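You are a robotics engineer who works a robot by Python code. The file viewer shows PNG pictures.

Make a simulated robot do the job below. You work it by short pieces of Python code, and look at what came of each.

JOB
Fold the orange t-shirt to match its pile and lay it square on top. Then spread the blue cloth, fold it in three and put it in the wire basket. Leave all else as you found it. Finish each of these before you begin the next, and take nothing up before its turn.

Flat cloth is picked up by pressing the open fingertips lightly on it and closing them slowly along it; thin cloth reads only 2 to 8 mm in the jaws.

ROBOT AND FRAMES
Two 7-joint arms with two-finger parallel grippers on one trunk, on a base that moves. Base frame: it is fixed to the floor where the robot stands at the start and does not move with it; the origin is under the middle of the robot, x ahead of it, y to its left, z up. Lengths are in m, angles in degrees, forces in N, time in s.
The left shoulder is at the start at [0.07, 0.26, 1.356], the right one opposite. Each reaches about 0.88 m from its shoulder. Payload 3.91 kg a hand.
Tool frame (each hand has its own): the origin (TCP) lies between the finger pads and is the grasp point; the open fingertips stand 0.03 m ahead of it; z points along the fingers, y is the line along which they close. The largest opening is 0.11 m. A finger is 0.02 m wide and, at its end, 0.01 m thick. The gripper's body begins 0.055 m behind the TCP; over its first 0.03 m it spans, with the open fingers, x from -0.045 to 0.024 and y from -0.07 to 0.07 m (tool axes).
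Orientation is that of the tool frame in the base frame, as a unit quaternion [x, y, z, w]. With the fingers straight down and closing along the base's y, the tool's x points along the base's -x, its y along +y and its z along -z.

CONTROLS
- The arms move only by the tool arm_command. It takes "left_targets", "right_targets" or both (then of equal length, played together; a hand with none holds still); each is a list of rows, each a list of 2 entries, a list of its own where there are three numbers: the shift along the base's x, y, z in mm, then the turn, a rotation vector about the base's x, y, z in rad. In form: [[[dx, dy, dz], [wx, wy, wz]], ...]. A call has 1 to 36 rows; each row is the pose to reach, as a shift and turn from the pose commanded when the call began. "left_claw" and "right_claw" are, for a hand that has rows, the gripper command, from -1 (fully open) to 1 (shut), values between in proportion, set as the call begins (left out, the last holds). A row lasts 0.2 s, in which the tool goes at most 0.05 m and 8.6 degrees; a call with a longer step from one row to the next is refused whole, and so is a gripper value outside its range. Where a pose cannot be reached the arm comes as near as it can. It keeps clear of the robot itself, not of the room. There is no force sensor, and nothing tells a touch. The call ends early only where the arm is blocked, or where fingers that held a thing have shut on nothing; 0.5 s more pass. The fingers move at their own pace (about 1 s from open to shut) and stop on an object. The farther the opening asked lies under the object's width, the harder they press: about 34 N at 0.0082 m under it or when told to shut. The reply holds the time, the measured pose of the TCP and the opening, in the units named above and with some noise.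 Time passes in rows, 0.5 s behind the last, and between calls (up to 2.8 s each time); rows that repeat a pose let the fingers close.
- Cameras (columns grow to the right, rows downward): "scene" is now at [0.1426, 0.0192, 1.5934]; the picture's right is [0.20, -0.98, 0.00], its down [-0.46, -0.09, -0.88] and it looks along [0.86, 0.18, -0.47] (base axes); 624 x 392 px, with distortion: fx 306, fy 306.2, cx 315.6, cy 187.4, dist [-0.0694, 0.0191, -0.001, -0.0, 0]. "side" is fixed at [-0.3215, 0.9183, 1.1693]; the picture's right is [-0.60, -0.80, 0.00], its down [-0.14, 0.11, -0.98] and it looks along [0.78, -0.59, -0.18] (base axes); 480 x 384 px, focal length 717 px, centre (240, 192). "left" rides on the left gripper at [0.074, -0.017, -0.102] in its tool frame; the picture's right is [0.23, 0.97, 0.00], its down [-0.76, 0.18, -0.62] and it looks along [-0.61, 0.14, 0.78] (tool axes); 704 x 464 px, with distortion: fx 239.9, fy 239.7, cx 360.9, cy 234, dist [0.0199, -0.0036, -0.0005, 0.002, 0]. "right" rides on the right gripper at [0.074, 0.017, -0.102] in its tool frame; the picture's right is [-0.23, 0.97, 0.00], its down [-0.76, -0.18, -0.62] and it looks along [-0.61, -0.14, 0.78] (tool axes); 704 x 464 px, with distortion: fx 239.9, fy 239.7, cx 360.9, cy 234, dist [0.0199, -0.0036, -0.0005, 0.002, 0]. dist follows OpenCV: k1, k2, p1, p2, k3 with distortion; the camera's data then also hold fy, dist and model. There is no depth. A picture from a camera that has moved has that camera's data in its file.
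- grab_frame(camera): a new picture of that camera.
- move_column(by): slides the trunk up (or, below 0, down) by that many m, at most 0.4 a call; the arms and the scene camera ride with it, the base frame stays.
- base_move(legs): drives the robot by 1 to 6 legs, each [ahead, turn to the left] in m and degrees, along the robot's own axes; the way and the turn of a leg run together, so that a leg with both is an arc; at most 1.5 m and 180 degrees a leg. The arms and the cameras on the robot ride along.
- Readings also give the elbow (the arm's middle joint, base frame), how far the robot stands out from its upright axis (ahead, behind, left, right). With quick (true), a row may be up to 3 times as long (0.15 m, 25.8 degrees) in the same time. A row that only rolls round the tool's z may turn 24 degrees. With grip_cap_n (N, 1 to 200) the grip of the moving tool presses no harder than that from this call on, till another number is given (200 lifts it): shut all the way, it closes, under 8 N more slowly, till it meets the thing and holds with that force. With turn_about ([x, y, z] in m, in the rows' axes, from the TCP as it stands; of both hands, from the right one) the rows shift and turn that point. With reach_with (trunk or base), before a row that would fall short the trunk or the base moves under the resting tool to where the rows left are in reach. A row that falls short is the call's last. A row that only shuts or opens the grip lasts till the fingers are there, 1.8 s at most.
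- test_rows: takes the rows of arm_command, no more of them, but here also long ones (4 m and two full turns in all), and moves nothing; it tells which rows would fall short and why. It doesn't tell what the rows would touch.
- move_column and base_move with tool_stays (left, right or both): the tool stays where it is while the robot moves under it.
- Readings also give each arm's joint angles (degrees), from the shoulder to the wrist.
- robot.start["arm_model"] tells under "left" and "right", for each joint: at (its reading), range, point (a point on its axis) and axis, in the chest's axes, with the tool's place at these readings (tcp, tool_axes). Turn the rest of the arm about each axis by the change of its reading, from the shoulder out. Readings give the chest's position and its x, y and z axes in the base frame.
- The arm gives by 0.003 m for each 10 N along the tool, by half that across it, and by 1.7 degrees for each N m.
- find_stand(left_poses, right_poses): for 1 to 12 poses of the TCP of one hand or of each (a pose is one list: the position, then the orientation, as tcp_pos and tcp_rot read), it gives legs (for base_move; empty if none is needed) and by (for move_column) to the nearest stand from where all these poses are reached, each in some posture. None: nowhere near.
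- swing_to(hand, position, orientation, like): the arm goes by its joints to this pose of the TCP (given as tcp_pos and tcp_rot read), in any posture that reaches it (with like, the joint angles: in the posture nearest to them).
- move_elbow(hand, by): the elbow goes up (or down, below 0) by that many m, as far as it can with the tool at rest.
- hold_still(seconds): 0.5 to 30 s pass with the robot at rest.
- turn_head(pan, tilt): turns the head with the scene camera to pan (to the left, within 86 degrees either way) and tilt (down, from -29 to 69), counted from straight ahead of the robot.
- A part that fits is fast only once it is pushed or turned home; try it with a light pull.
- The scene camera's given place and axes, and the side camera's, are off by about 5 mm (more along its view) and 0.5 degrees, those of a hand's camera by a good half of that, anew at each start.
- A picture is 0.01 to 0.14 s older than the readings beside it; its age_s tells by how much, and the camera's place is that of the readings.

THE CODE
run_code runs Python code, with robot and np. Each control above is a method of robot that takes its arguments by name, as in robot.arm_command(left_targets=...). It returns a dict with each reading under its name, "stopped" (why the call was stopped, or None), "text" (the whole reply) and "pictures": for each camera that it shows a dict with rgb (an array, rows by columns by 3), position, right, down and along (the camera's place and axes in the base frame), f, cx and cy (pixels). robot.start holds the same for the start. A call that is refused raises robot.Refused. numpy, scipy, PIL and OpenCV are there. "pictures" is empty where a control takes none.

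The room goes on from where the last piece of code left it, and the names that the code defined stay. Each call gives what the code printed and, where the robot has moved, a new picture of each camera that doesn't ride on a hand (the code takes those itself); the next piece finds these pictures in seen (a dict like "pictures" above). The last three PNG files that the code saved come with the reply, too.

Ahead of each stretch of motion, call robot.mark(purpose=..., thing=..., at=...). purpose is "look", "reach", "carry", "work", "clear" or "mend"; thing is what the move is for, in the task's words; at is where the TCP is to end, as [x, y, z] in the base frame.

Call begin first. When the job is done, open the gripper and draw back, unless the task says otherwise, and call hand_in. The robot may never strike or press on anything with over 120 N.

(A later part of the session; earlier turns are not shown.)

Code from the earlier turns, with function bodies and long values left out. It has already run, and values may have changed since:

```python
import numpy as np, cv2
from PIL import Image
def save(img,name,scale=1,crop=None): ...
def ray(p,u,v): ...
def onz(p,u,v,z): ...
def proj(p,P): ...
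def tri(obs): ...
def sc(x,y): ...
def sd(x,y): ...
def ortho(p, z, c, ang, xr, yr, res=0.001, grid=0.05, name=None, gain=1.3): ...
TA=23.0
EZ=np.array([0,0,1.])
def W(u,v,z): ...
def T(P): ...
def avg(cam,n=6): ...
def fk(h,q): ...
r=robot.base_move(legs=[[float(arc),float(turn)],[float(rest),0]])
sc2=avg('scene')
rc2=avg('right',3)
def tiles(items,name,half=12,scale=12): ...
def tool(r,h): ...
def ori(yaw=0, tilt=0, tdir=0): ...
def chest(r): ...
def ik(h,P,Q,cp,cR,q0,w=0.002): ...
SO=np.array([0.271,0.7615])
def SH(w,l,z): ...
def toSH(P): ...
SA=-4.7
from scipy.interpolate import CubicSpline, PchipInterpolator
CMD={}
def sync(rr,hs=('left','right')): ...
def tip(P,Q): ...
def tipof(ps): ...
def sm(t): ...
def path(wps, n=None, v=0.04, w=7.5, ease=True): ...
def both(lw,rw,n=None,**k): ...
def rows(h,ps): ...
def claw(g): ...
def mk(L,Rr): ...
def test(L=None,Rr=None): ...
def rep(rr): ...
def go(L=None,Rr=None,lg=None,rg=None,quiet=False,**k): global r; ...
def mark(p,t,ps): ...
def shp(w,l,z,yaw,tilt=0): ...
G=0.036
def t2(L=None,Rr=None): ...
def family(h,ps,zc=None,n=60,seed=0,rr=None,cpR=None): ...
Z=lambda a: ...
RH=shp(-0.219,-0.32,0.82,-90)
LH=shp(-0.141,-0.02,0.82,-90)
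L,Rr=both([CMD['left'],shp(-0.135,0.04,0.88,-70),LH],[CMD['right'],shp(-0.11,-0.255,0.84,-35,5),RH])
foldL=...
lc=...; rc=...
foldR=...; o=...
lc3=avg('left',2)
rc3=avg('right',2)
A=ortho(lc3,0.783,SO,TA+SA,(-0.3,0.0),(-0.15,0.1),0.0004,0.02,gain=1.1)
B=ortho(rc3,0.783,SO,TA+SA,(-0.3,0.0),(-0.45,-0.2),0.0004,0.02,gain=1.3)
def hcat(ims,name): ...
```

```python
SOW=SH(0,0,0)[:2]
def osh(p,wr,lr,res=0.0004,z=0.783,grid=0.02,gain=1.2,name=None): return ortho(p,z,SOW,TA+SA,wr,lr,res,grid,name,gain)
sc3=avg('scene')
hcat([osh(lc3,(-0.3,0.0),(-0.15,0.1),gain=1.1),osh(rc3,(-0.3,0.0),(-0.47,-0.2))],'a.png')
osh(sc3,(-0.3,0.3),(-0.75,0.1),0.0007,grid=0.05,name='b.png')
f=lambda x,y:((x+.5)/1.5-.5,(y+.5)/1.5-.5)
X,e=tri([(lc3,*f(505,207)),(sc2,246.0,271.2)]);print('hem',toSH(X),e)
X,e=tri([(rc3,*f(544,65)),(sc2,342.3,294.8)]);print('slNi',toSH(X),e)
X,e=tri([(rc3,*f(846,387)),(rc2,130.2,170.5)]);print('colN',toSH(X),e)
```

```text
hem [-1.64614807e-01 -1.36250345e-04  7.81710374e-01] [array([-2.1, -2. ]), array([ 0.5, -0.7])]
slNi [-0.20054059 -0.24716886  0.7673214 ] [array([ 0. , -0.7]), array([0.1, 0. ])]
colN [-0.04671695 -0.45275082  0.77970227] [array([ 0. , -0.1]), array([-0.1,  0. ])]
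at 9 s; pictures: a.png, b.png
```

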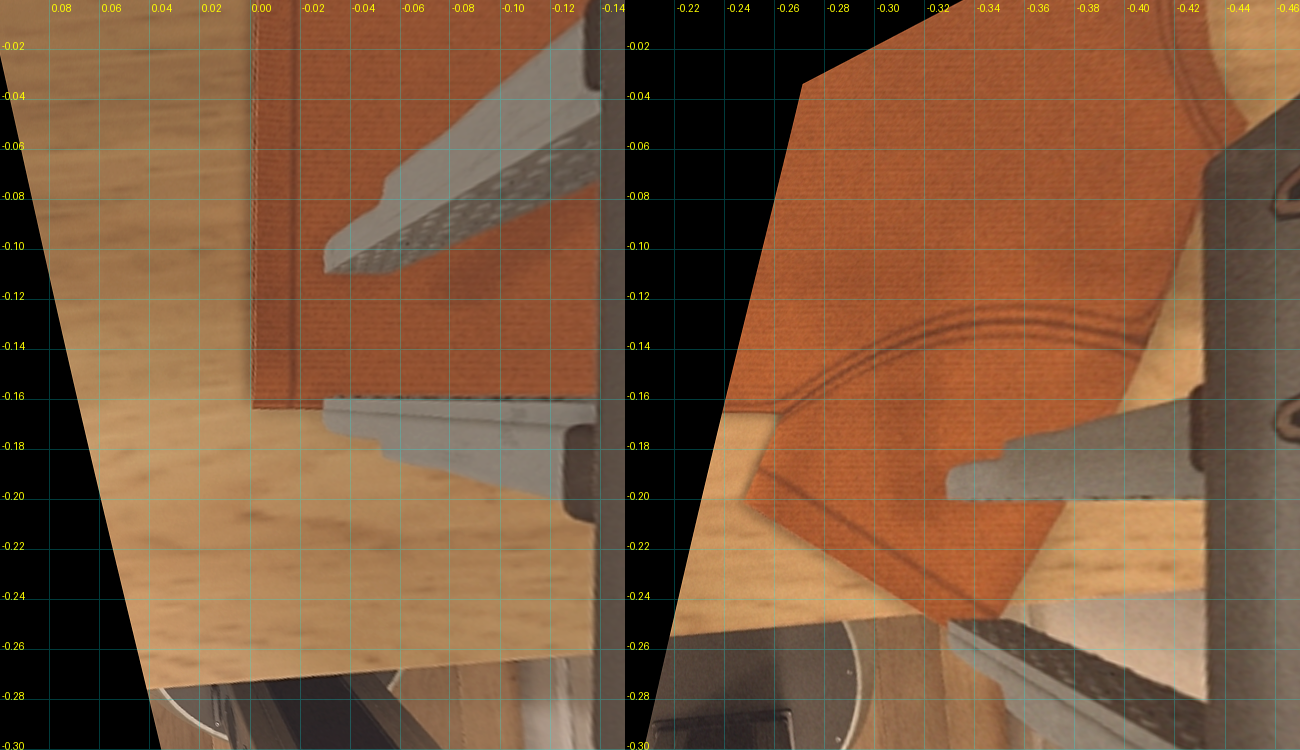

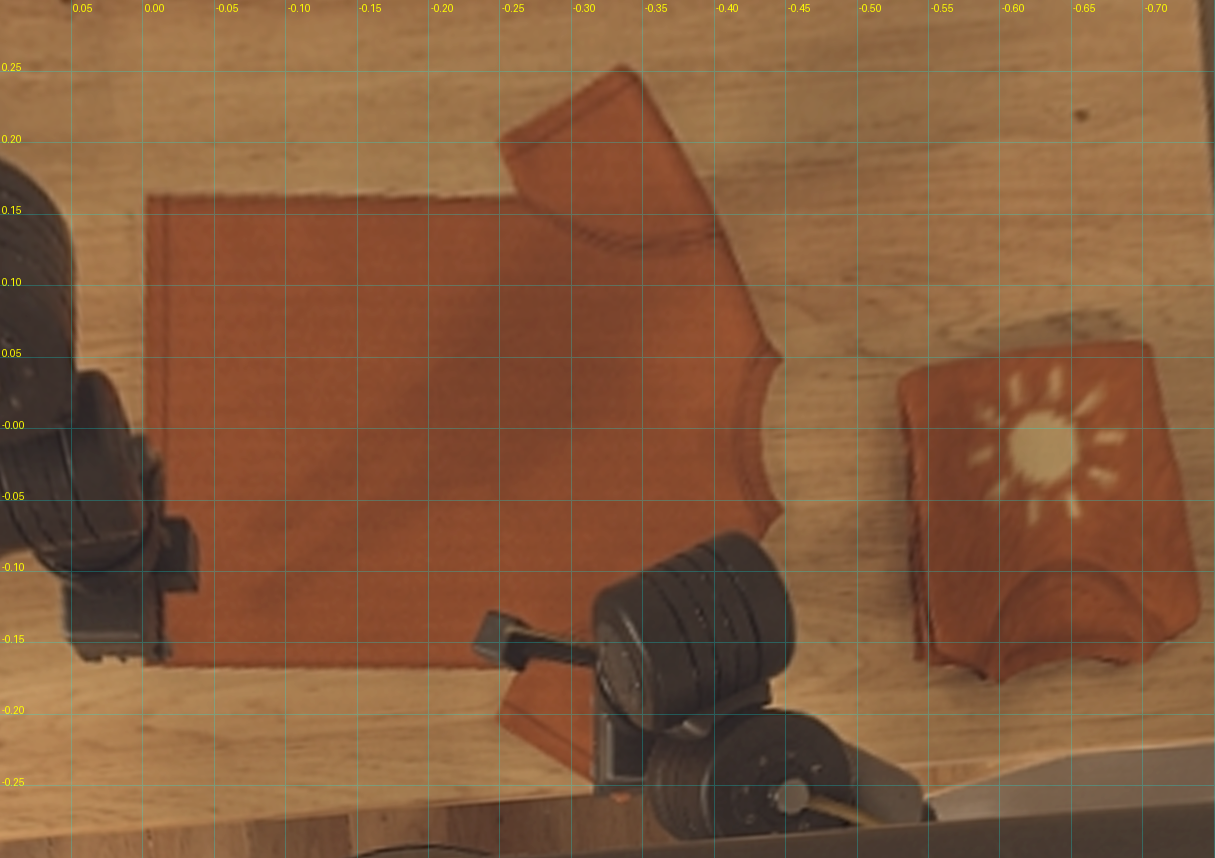

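```python
LG=shp(-0.139,-0.018,0.779,-90);RG=shp(-0.217,-0.322,0.779,-90)
mark('reach','orange t-shirt',RG)
up=lambda ps,d:(ps[0]+d*EZ,ps[1])
go([up(LG,.022),up(LG,.008),up(LG,.002),LG],[up(RG,.022),up(RG,.008),up(RG,.002),RG])
def hands(name='a.png',k=2.5,box=(240,110,490,300),n=2):
    global lc,rc
    lc=avg('left',n);rc=avg('right',n)
    ims=[Image.fromarray(np.clip(p['rgb']*g,0,255).astype(np.uint8)).crop(box).resize((int((box[2]-box[0])*k),int((box[3]-box[1])*k)),Image.LANCZOS) for p,g in((lc,1.15),(rc,1.35))]
    hcat(ims,name)
hands()
```

```text
left tipT [0.1317 0.7553 0.7819] err mm [0.4 0.2 2.9] deg 0.6 grip 0.036 q [68.8, 17.8, -123.1, 100.1, -53.8, -26.9, 75.0] elbT [0.16 0.95 1.21]
right tipT [0.0288 0.4586 0.7823] err mm [0.5 0.1 3.3] deg 0.2 grip 0.036 q [-3.8, 17.1, -53.4, 113.8, 43.7, -100.6, 106.7] elbT [-0.18  0.25  0.99]
t 10.4 chest z 1.3569 stopped None
at 10 s; pictures: scene, side, a.png
```

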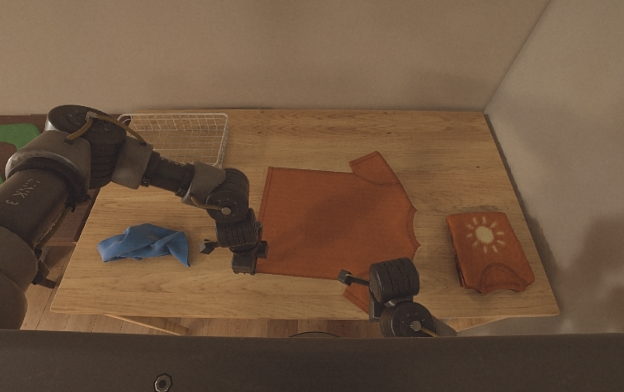

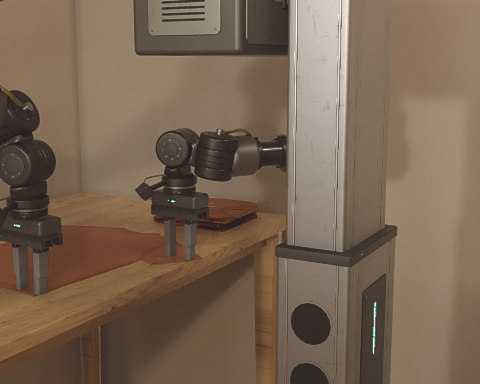

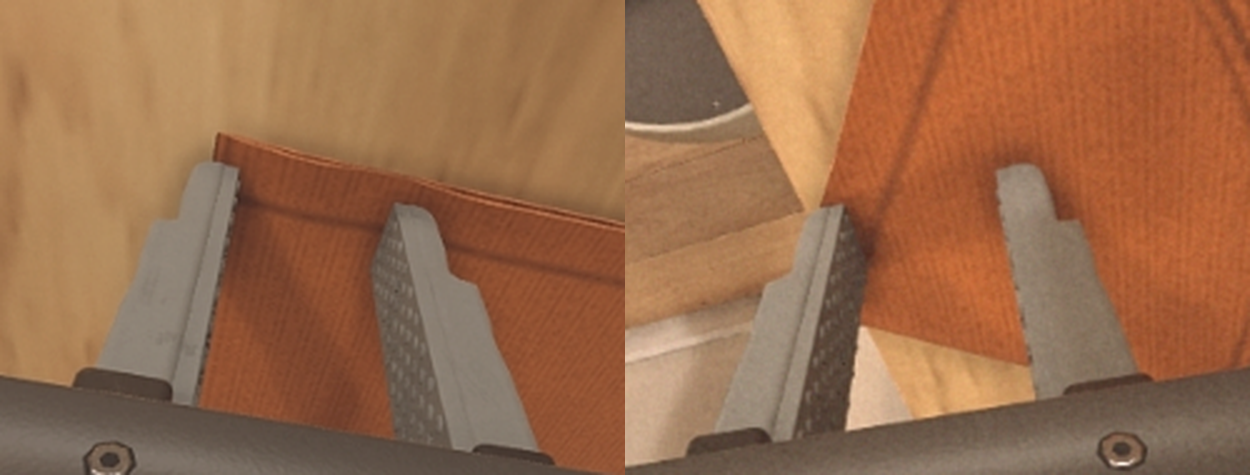

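```python
L2=shp(-0.139+0.014,-0.018,0.780,-90);R2=shp(-0.217+0.014,-0.322,0.780,-90)
mark('work','orange t-shirt',R2)
go(path([LG,L2],4,ease=False)+[L2],path([RG,R2],4,ease=False)+[R2],lg=0,rg=0,grip_cap_n=7)
hands()
```

```text
left tipT [0.146  0.7534 0.7823] err mm [ 0.8 -0.4  2.3] deg 0.4 grip 0.0061 q [69.3, 17.7, -122.3, 97.8, -53.5, -24.8, 72.9] elbT [0.16 0.95 1.21]
right tipT [0.0429 0.4576 0.7825] err mm [0.6 0.2 2.5] deg 0.4 grip 0.0041 q [-3.4, 15.6, -50.7, 112.6, 43.8, -100.9, 103.6] elbT [-0.17  0.26  0.98]
t 13.1 chest z 1.3565 stopped None
at 13 s; pictures: scene, side, a.png
```

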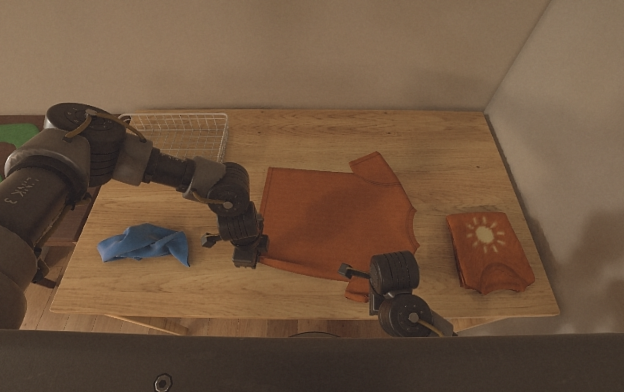

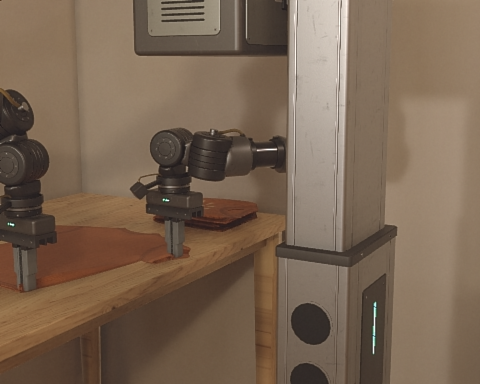

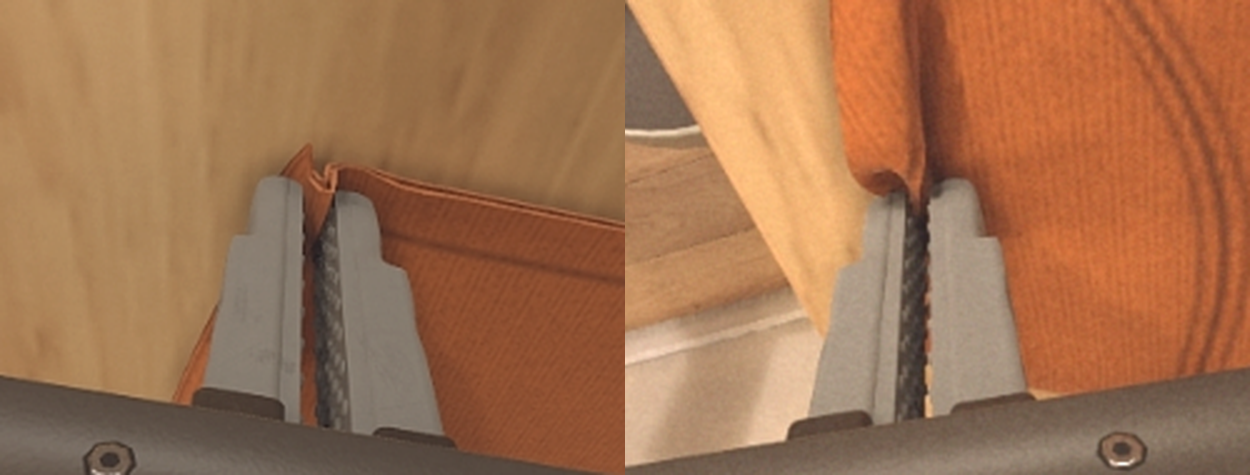

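```python
def arc(w0,w1,l0,l1,hgt,zend,tilts,n,yaw=-90,z0=0.783):
    out=[];tf=PchipInterpolator(np.linspace(0,1,len(tilts)),tilts)
    for i in range(1,n+1):
        x=i/n;x=0.6*x+0.4*sm(x);a=np.pi*x
        out.append(shp((w0+w1)/2-(w1-w0)/2*np.cos(a),l0+(l1-l0)*x,z0+hgt*np.sin(a)+(zend-z0)*x,yaw,float(tf(x))))
    return out
L=arc(-0.125,-0.056,-0.018,-0.018,0.024,0.797,[0,-5,-15,-27,-35],14)
Rr=arc(-0.203,0.021,-0.322,-0.322,0.09,0.799,[0,8,10,-3,-22],14)
o=t2(L,Rr)
if 'every row' in o['text']:
    mark('work','orange t-shirt',Rr[-1])
    go(L,Rr,grip_cap_n=15)
    hands(k=1.5,box=(150,0,600,330))
    sc=avg('scene');osh(sc,(-0.3,0.3),(-0.55,0.1),0.0007,grid=0.05,name='b.png')
    sdp=avg('side');save(np.clip(sdp['rgb']*1.3,0,255).astype(np.uint8),'c.png',5,(0,170,260,310))
```

```text
left hand would fall short: row 14 (row 14: joint 3 at its end (1 is at the shoulder); short by 0.005 m and 2.0 degrees; another posture of the arm reaches the last pose; with reach_with the robot looks for a place from which the rows are in reach)
at 13 s; pictures: scene, side
```

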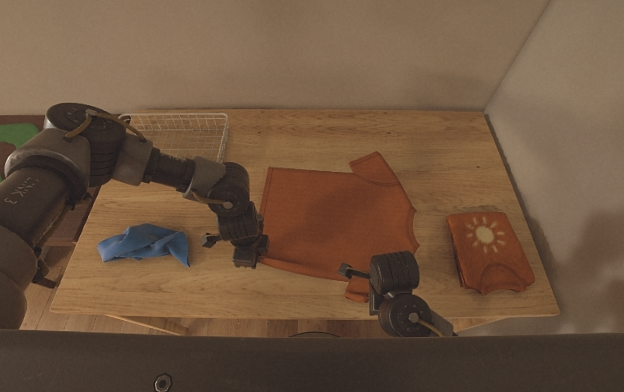

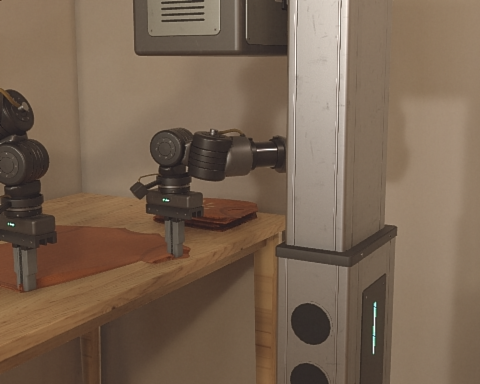

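```python
L=arc(-0.125,-0.056,-0.018,-0.018,0.024,0.797,[0,-4,-12,-21,-27],14)
o=t2(L,Rr)
def sideview(name='c.png',box=(0,170,260,310),k=5):
    global sdp
    sdp=avg('side');save(np.clip(sdp['rgb']*1.3,0,255).astype(np.uint8),name,k,box)
if 'every row' in o['text']:
    mark('work','orange t-shirt',Rr[-1])
    go(L,Rr,grip_cap_n=15)
    hands(k=1.5,box=(150,0,600,330))
    sc=avg('scene');osh(sc,(-0.3,0.3),(-0.55,0.1),0.0007,grid=0.05,name='b.png')
    sideview()
```

```text
every row is in reach
left tipT [0.2144 0.7477 0.797 ] err mm [ 0.6 -0.4  0.1] deg 0.2 grip 0.0043 q [70.4, -0.8, -128.0, 46.1, -67.6, 29.6, 46.0] elbT [0.18 0.83 1.21]
right tipT [0.266  0.4389 0.798 ] err mm [ 0.4 -0.  -0.9] deg 0.2 grip 0.0041 q [32.0, -6.7, -14.3, 53.3, 30.5, -108.9, 79.3] elbT [0.05 0.39 1.05]
t 16.7 chest z 1.356 stopped None
at 17 s; pictures: scene, side, a.png, b.png, c.png
```

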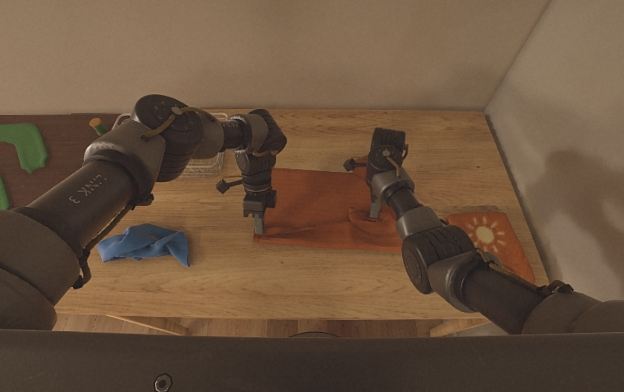

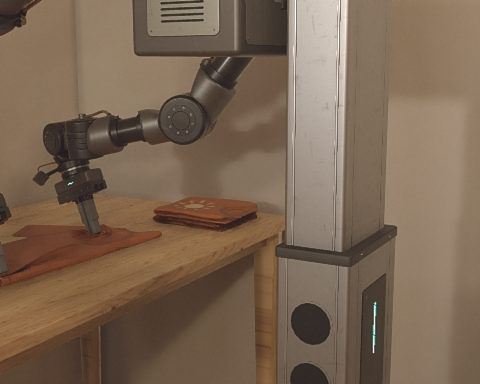

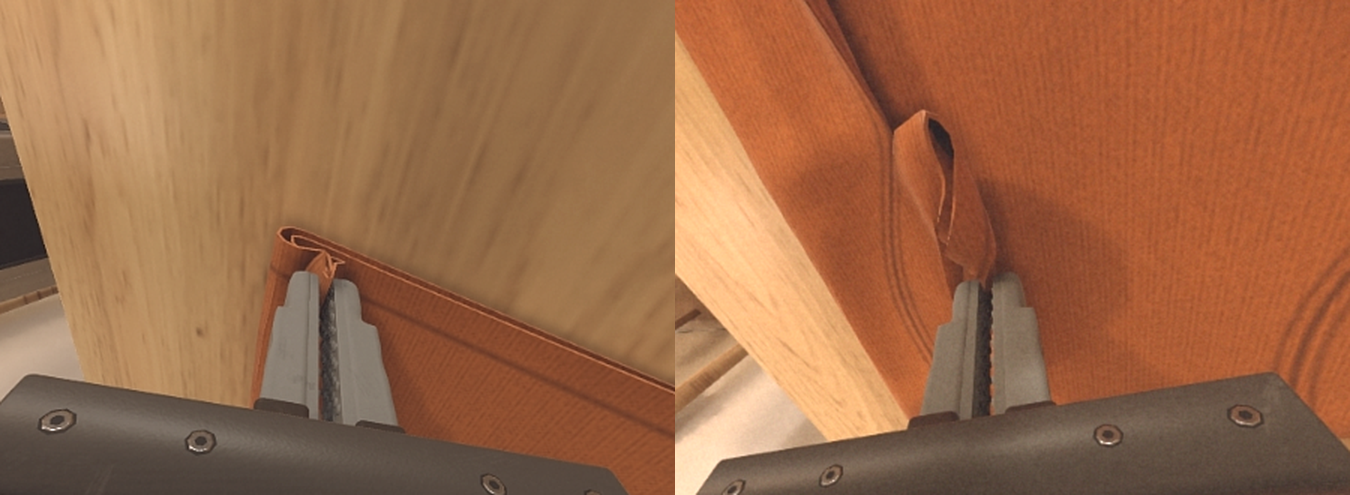

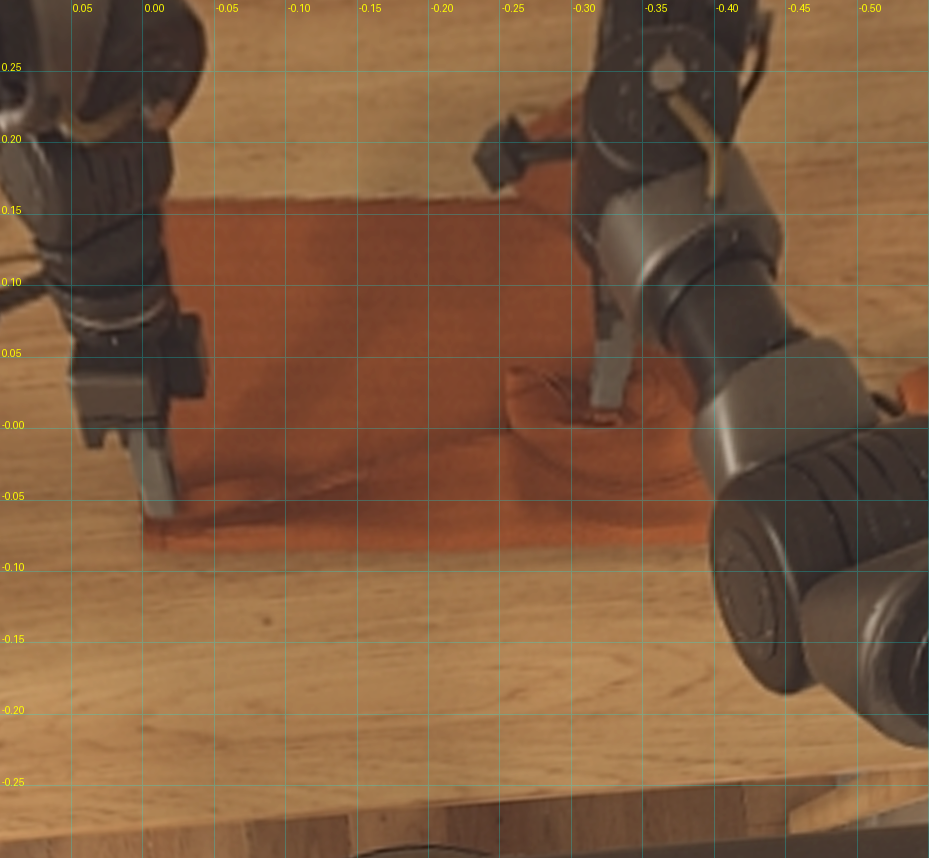

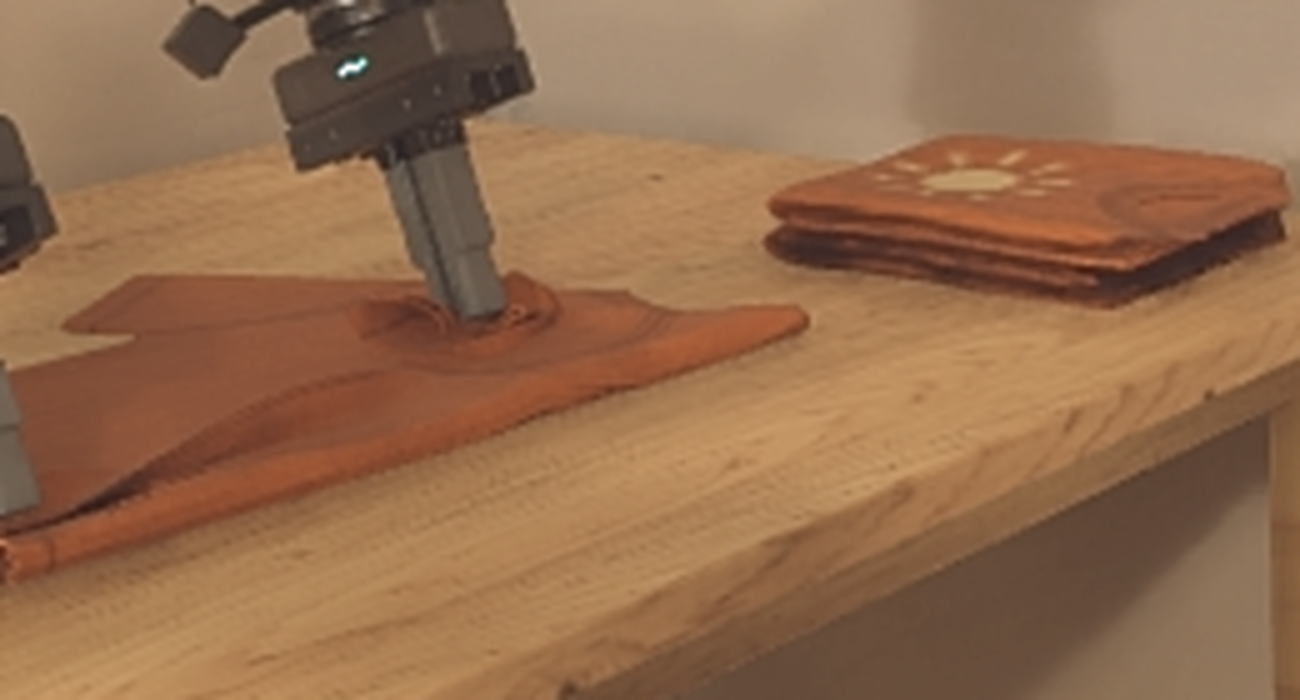

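```python
L=[CMD['left']]+path([CMD['left'],shp(-0.02,-0.018,0.799,-90,-15),shp(0.02,-0.018,0.805,-90,-5),shp(0.05,-0.018,0.83,-90,5)],7)
Rr=[CMD['right']]+path([CMD['right'],shp(0.055,-0.322,0.799,-90,-14),shp(0.095,-0.322,0.805,-90,-4),shp(0.125,-0.322,0.83,-90,6)],7)
o=t2(L,Rr)
if 'every row' in o['text']:
    mark('clear','orange t-shirt',Rr[-1])
    go(L,Rr,lg=G,rg=G,grip_cap_n=200)
    hands(k=1.3,box=(100,0,620,330))
    sc=avg('scene');osh(sc,(-0.3,0.3),(-0.55,0.1),0.0007,grid=0.05,name='b.png')
    sideview()
```

```text
every row is in reach
left tipT [0.3202 0.7392 0.8296] err mm [ 0.9 -0.3 -0.4] deg 0.2 grip 0.0362 q [77.6, 10.5, -120.6, 70.9, -52.7, -5.6, 58.3] elbT [0.19 0.9  1.26]
right tipT [0.3698 0.43   0.829 ] err mm [ 0.6 -0.3 -1. ] deg 0.2 grip 0.036 q [31.3, -6.7, -14.5, 63.2, 32.4, -89.5, 78.2] elbT [0.05 0.39 1.05]
t 19.4 chest z 1.3558 stopped None
at 19 s; pictures: scene, side, a.png, b.png, c.png
```

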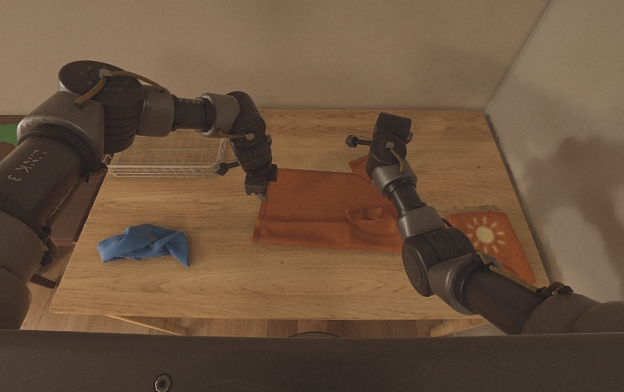

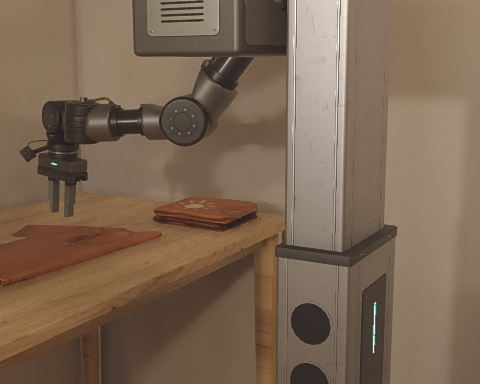

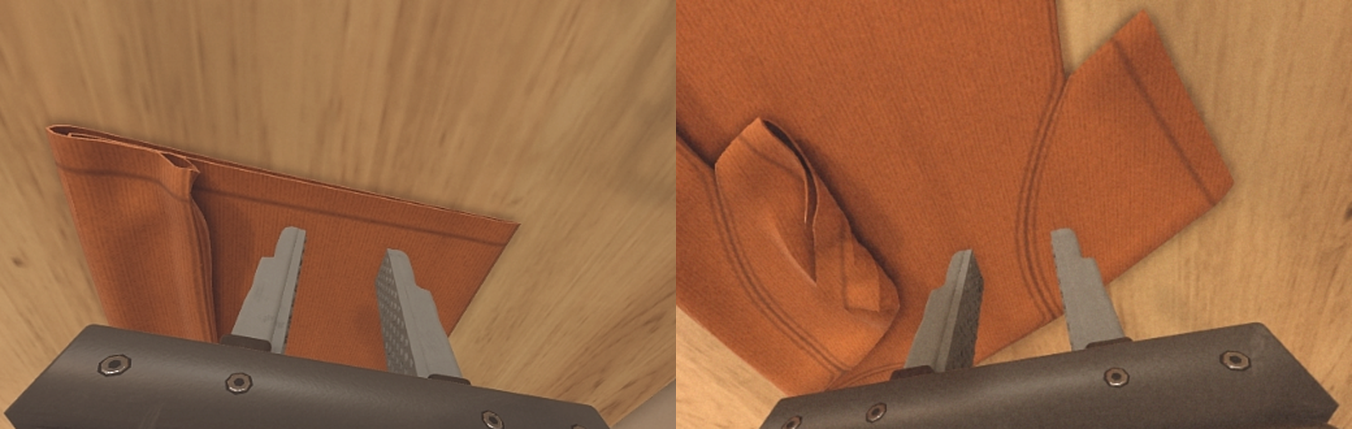

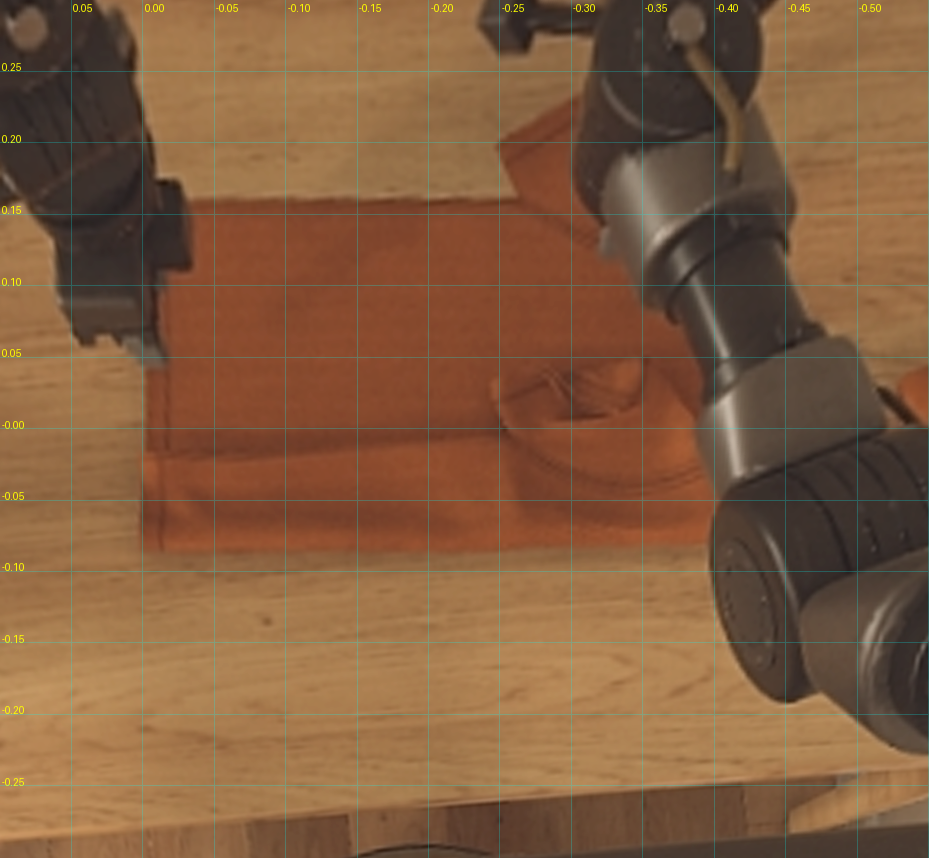

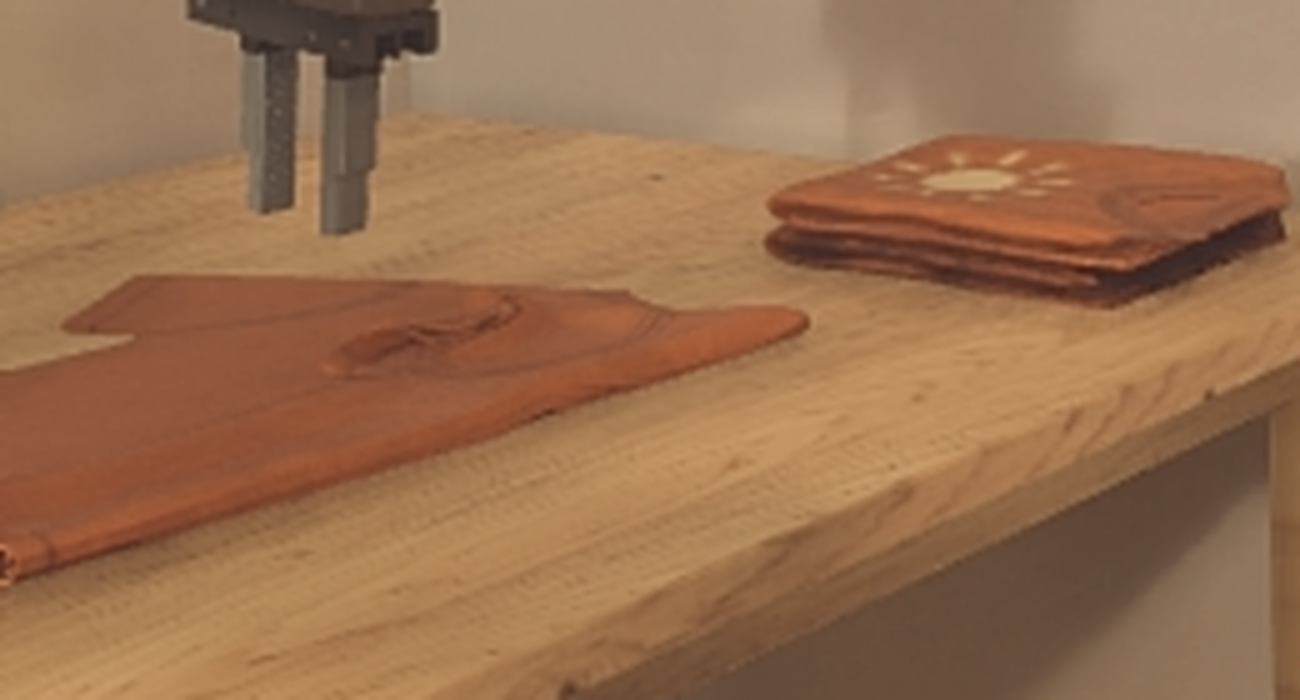

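```python
rc=avg('right',4);lc=avg('left',3)
osh(rc,(-0.1,0.28),(-0.46,-0.18),0.0004,z=0.793,name='a.png',gain=1.4)
save(np.clip(rc['rgb']*1.5,0,255).astype(np.uint8),'b.png',5,(80,60,320,320))
osh(lc,(-0.12,0.2),(-0.2,0.05),0.0004,z=0.787,name='c.png',gain=1.2)
```

```text
at 19 s; pictures: a.png, b.png, c.png
```

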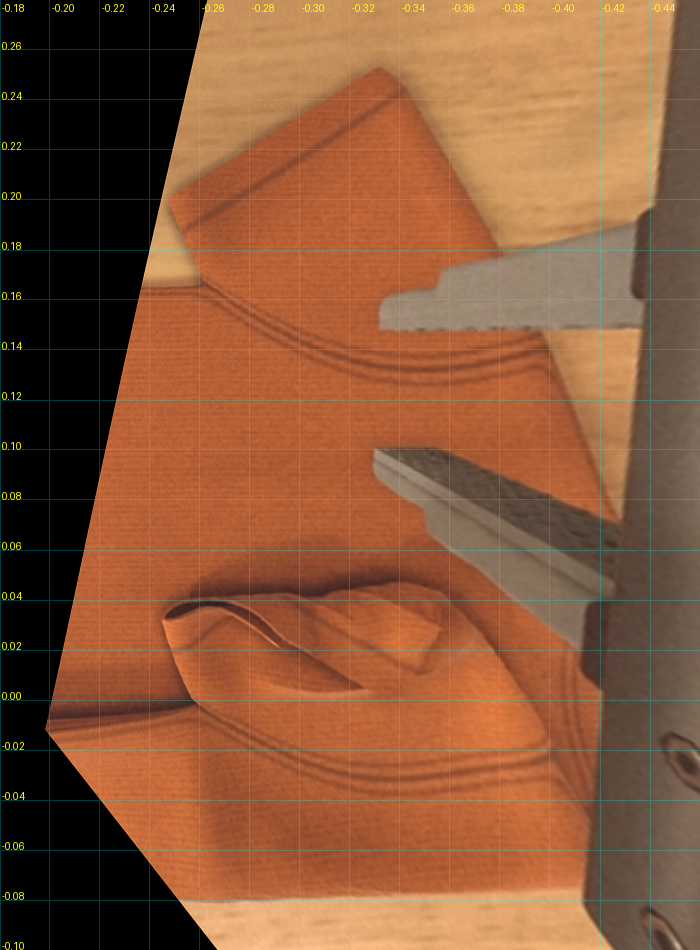

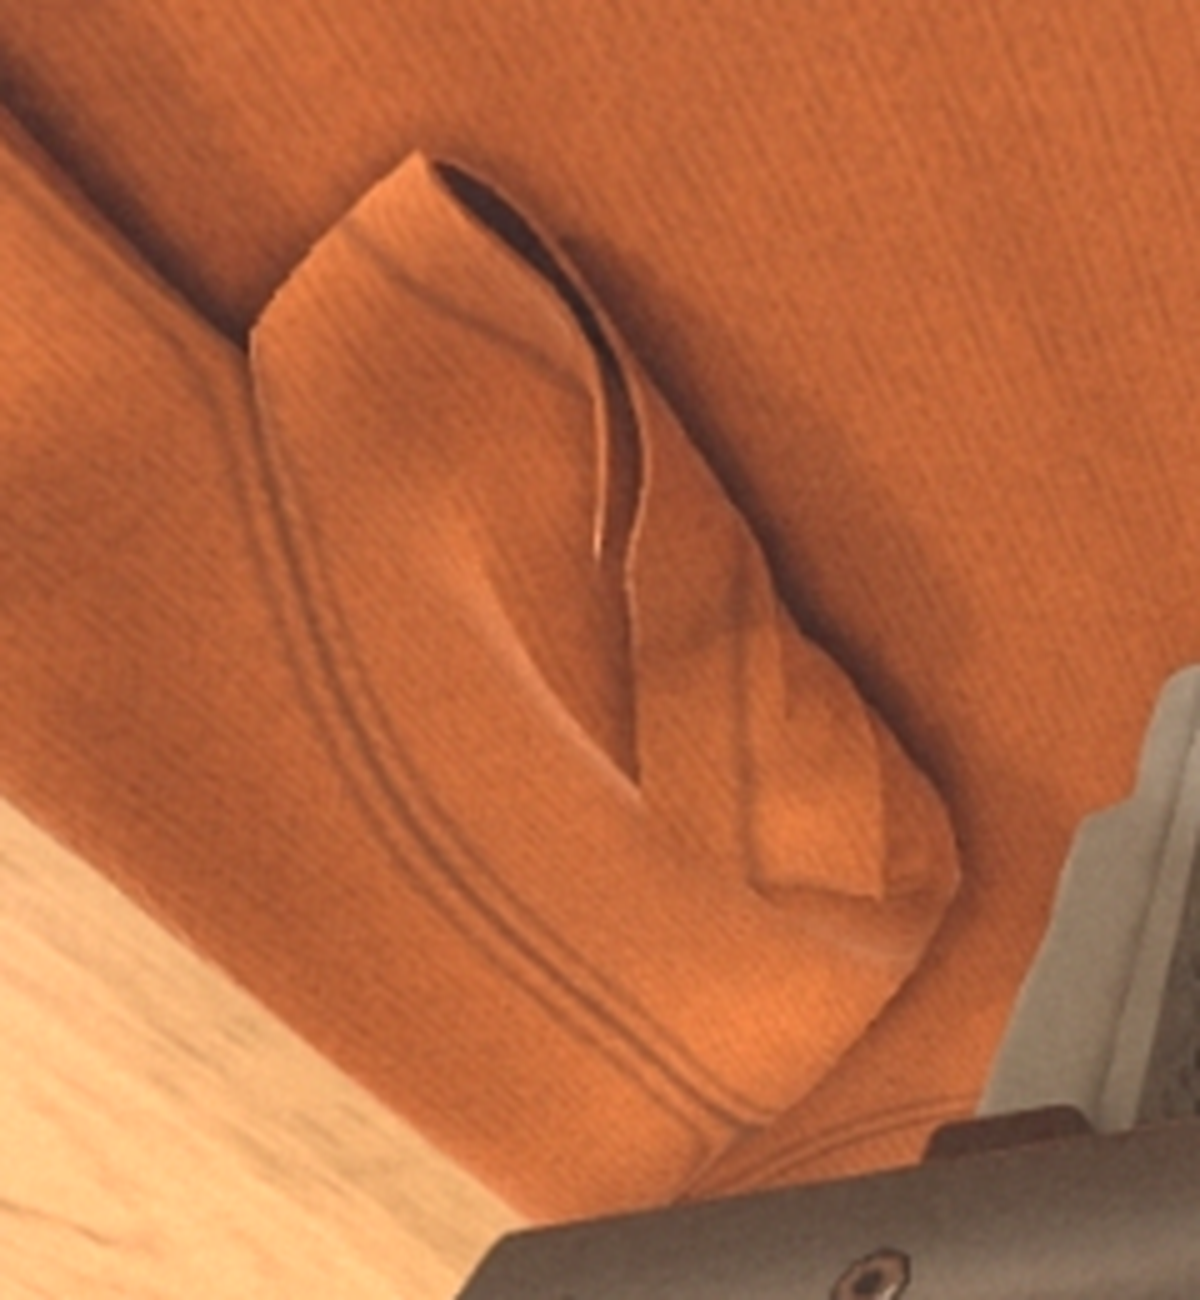

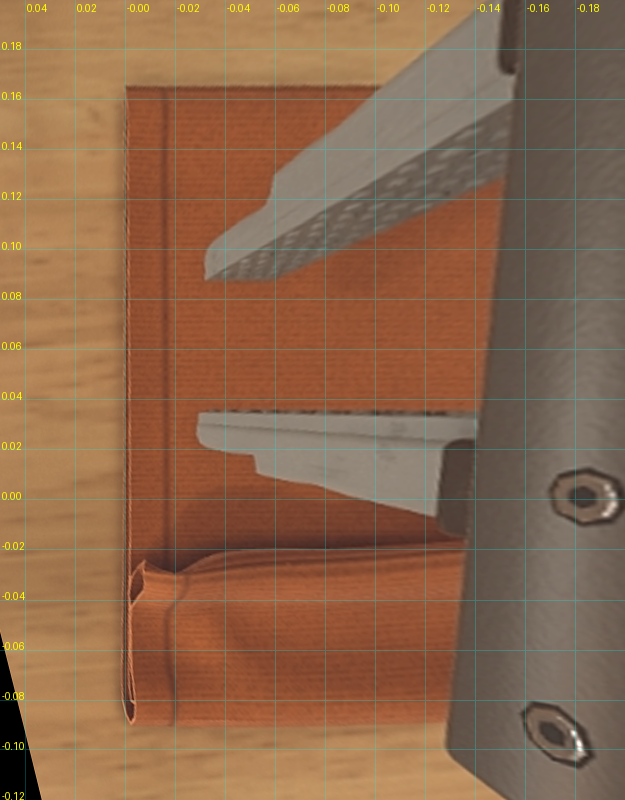

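```python
Rr=path([CMD['right'],shp(0.05,-0.33,0.83,-90,3),shp(-0.008,-0.333,0.812,-90,0),shp(-0.012,-0.333,0.790,-90,0)],7)
S0=Rr[-1]
Rr+=path([S0,shp(0.04,-0.333,0.789,-90,0),shp(0.085,-0.333,0.789,-90,0),shp(0.13,-0.333,0.80,-90,4),shp(0.16,-0.333,0.825,-90,10)],10)
o=t2(None,Rr)
if 'every row' in o['text']:
    mark('mend','orange t-shirt',Rr[-1])
    go(None,Rr,rg=0.013)
    rc=avg('right',3)
    osh(rc,(-0.1,0.28),(-0.46,-0.18),0.0004,z=0.789,name='a.png',gain=1.4)
    sideview()
```

```text
every row is in reach
left tipT [0.3196 0.7396 0.8297] err mm [ 0.3  0.1 -0.3] deg 0.2 grip 0.0362 q [77.6, 10.6, -120.6, 71.1, -52.7, -5.7, 58.4] elbT [0.19 0.9  1.26]
right tipT [0.4044 0.4166 0.8249] err mm [ 1.2 -0.1 -0.1] deg 0.3 grip 0.013 q [34.6, -8.3, -8.0, 56.4, 30.4, -80.7, 75.3] elbT [0.06 0.4  1.06]
t 23.3 chest z 1.3558 stopped None
at 23 s; pictures: scene, side, a.png, c.png
```

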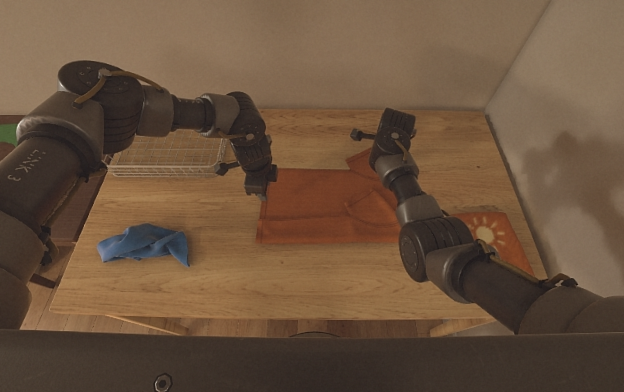

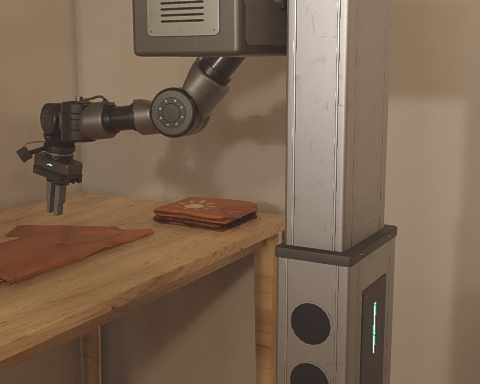

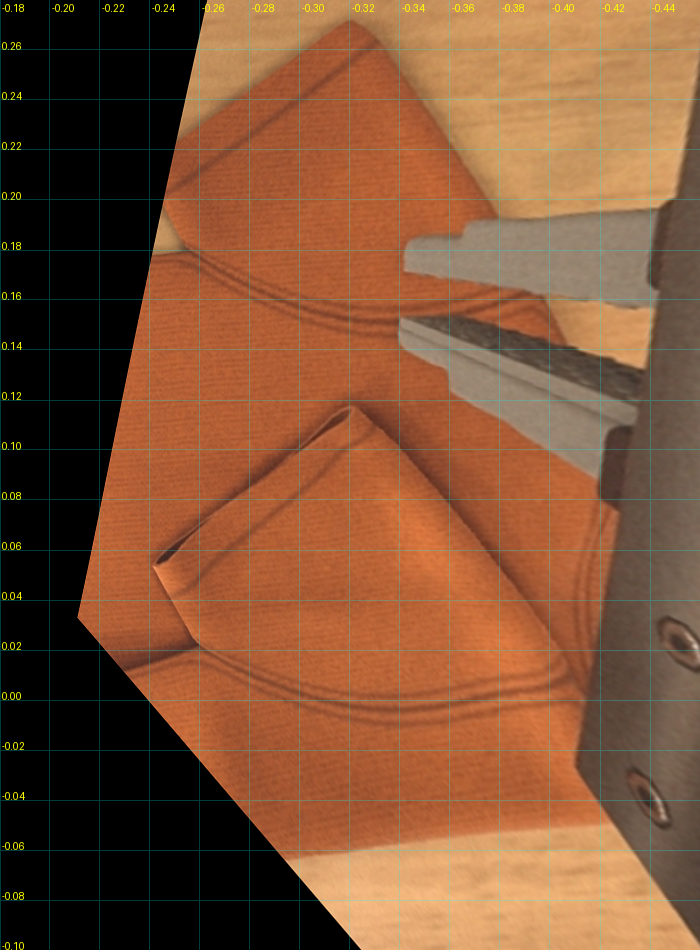

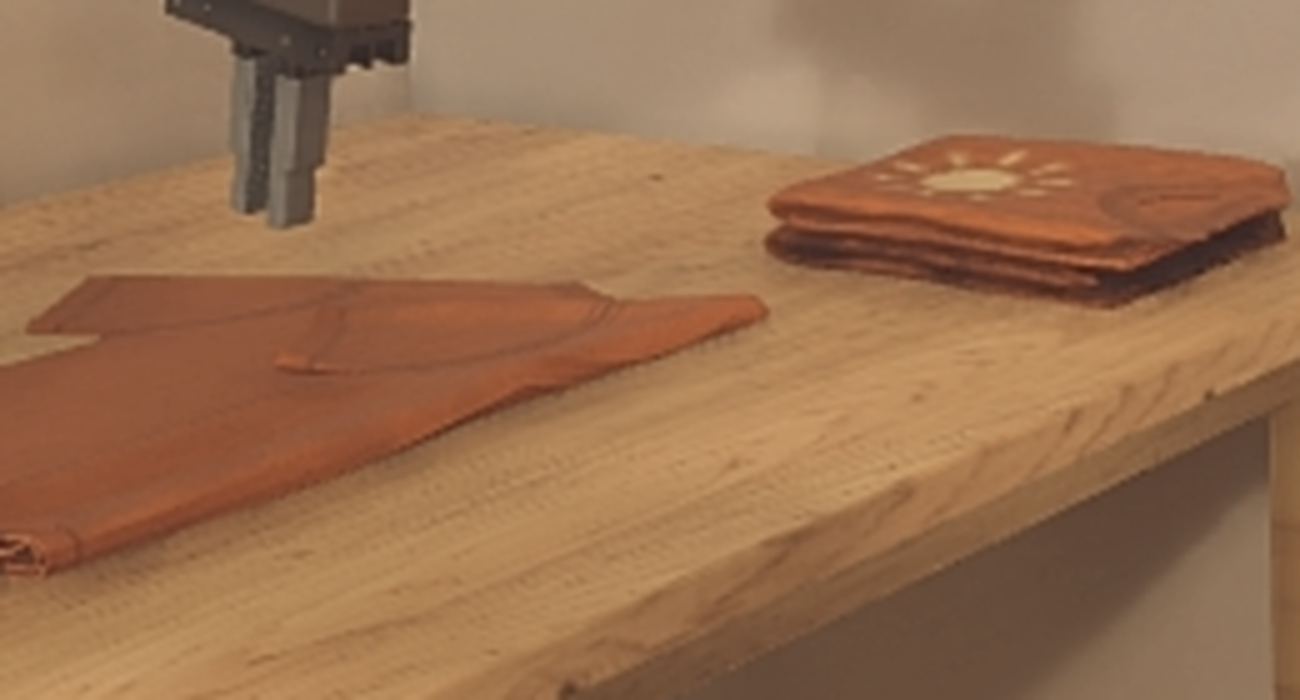

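```python
lc=avg('left',3);sc=avg('scene')
osh(lc,(-0.12,0.2),(-0.2,0.05),0.0004,z=0.784,name='a.png',gain=1.2)
osh(sc,(-0.2,0.3),(-0.55,0.1),0.0006,grid=0.05,name='b.png',z=0.784)
osh(sdp,(-0.2,0.3),(-0.55,0.1),0.0006,grid=0.05,name='c.png',z=0.783)
```

```text
at 23 s; pictures: a.png, b.png, c.png
```

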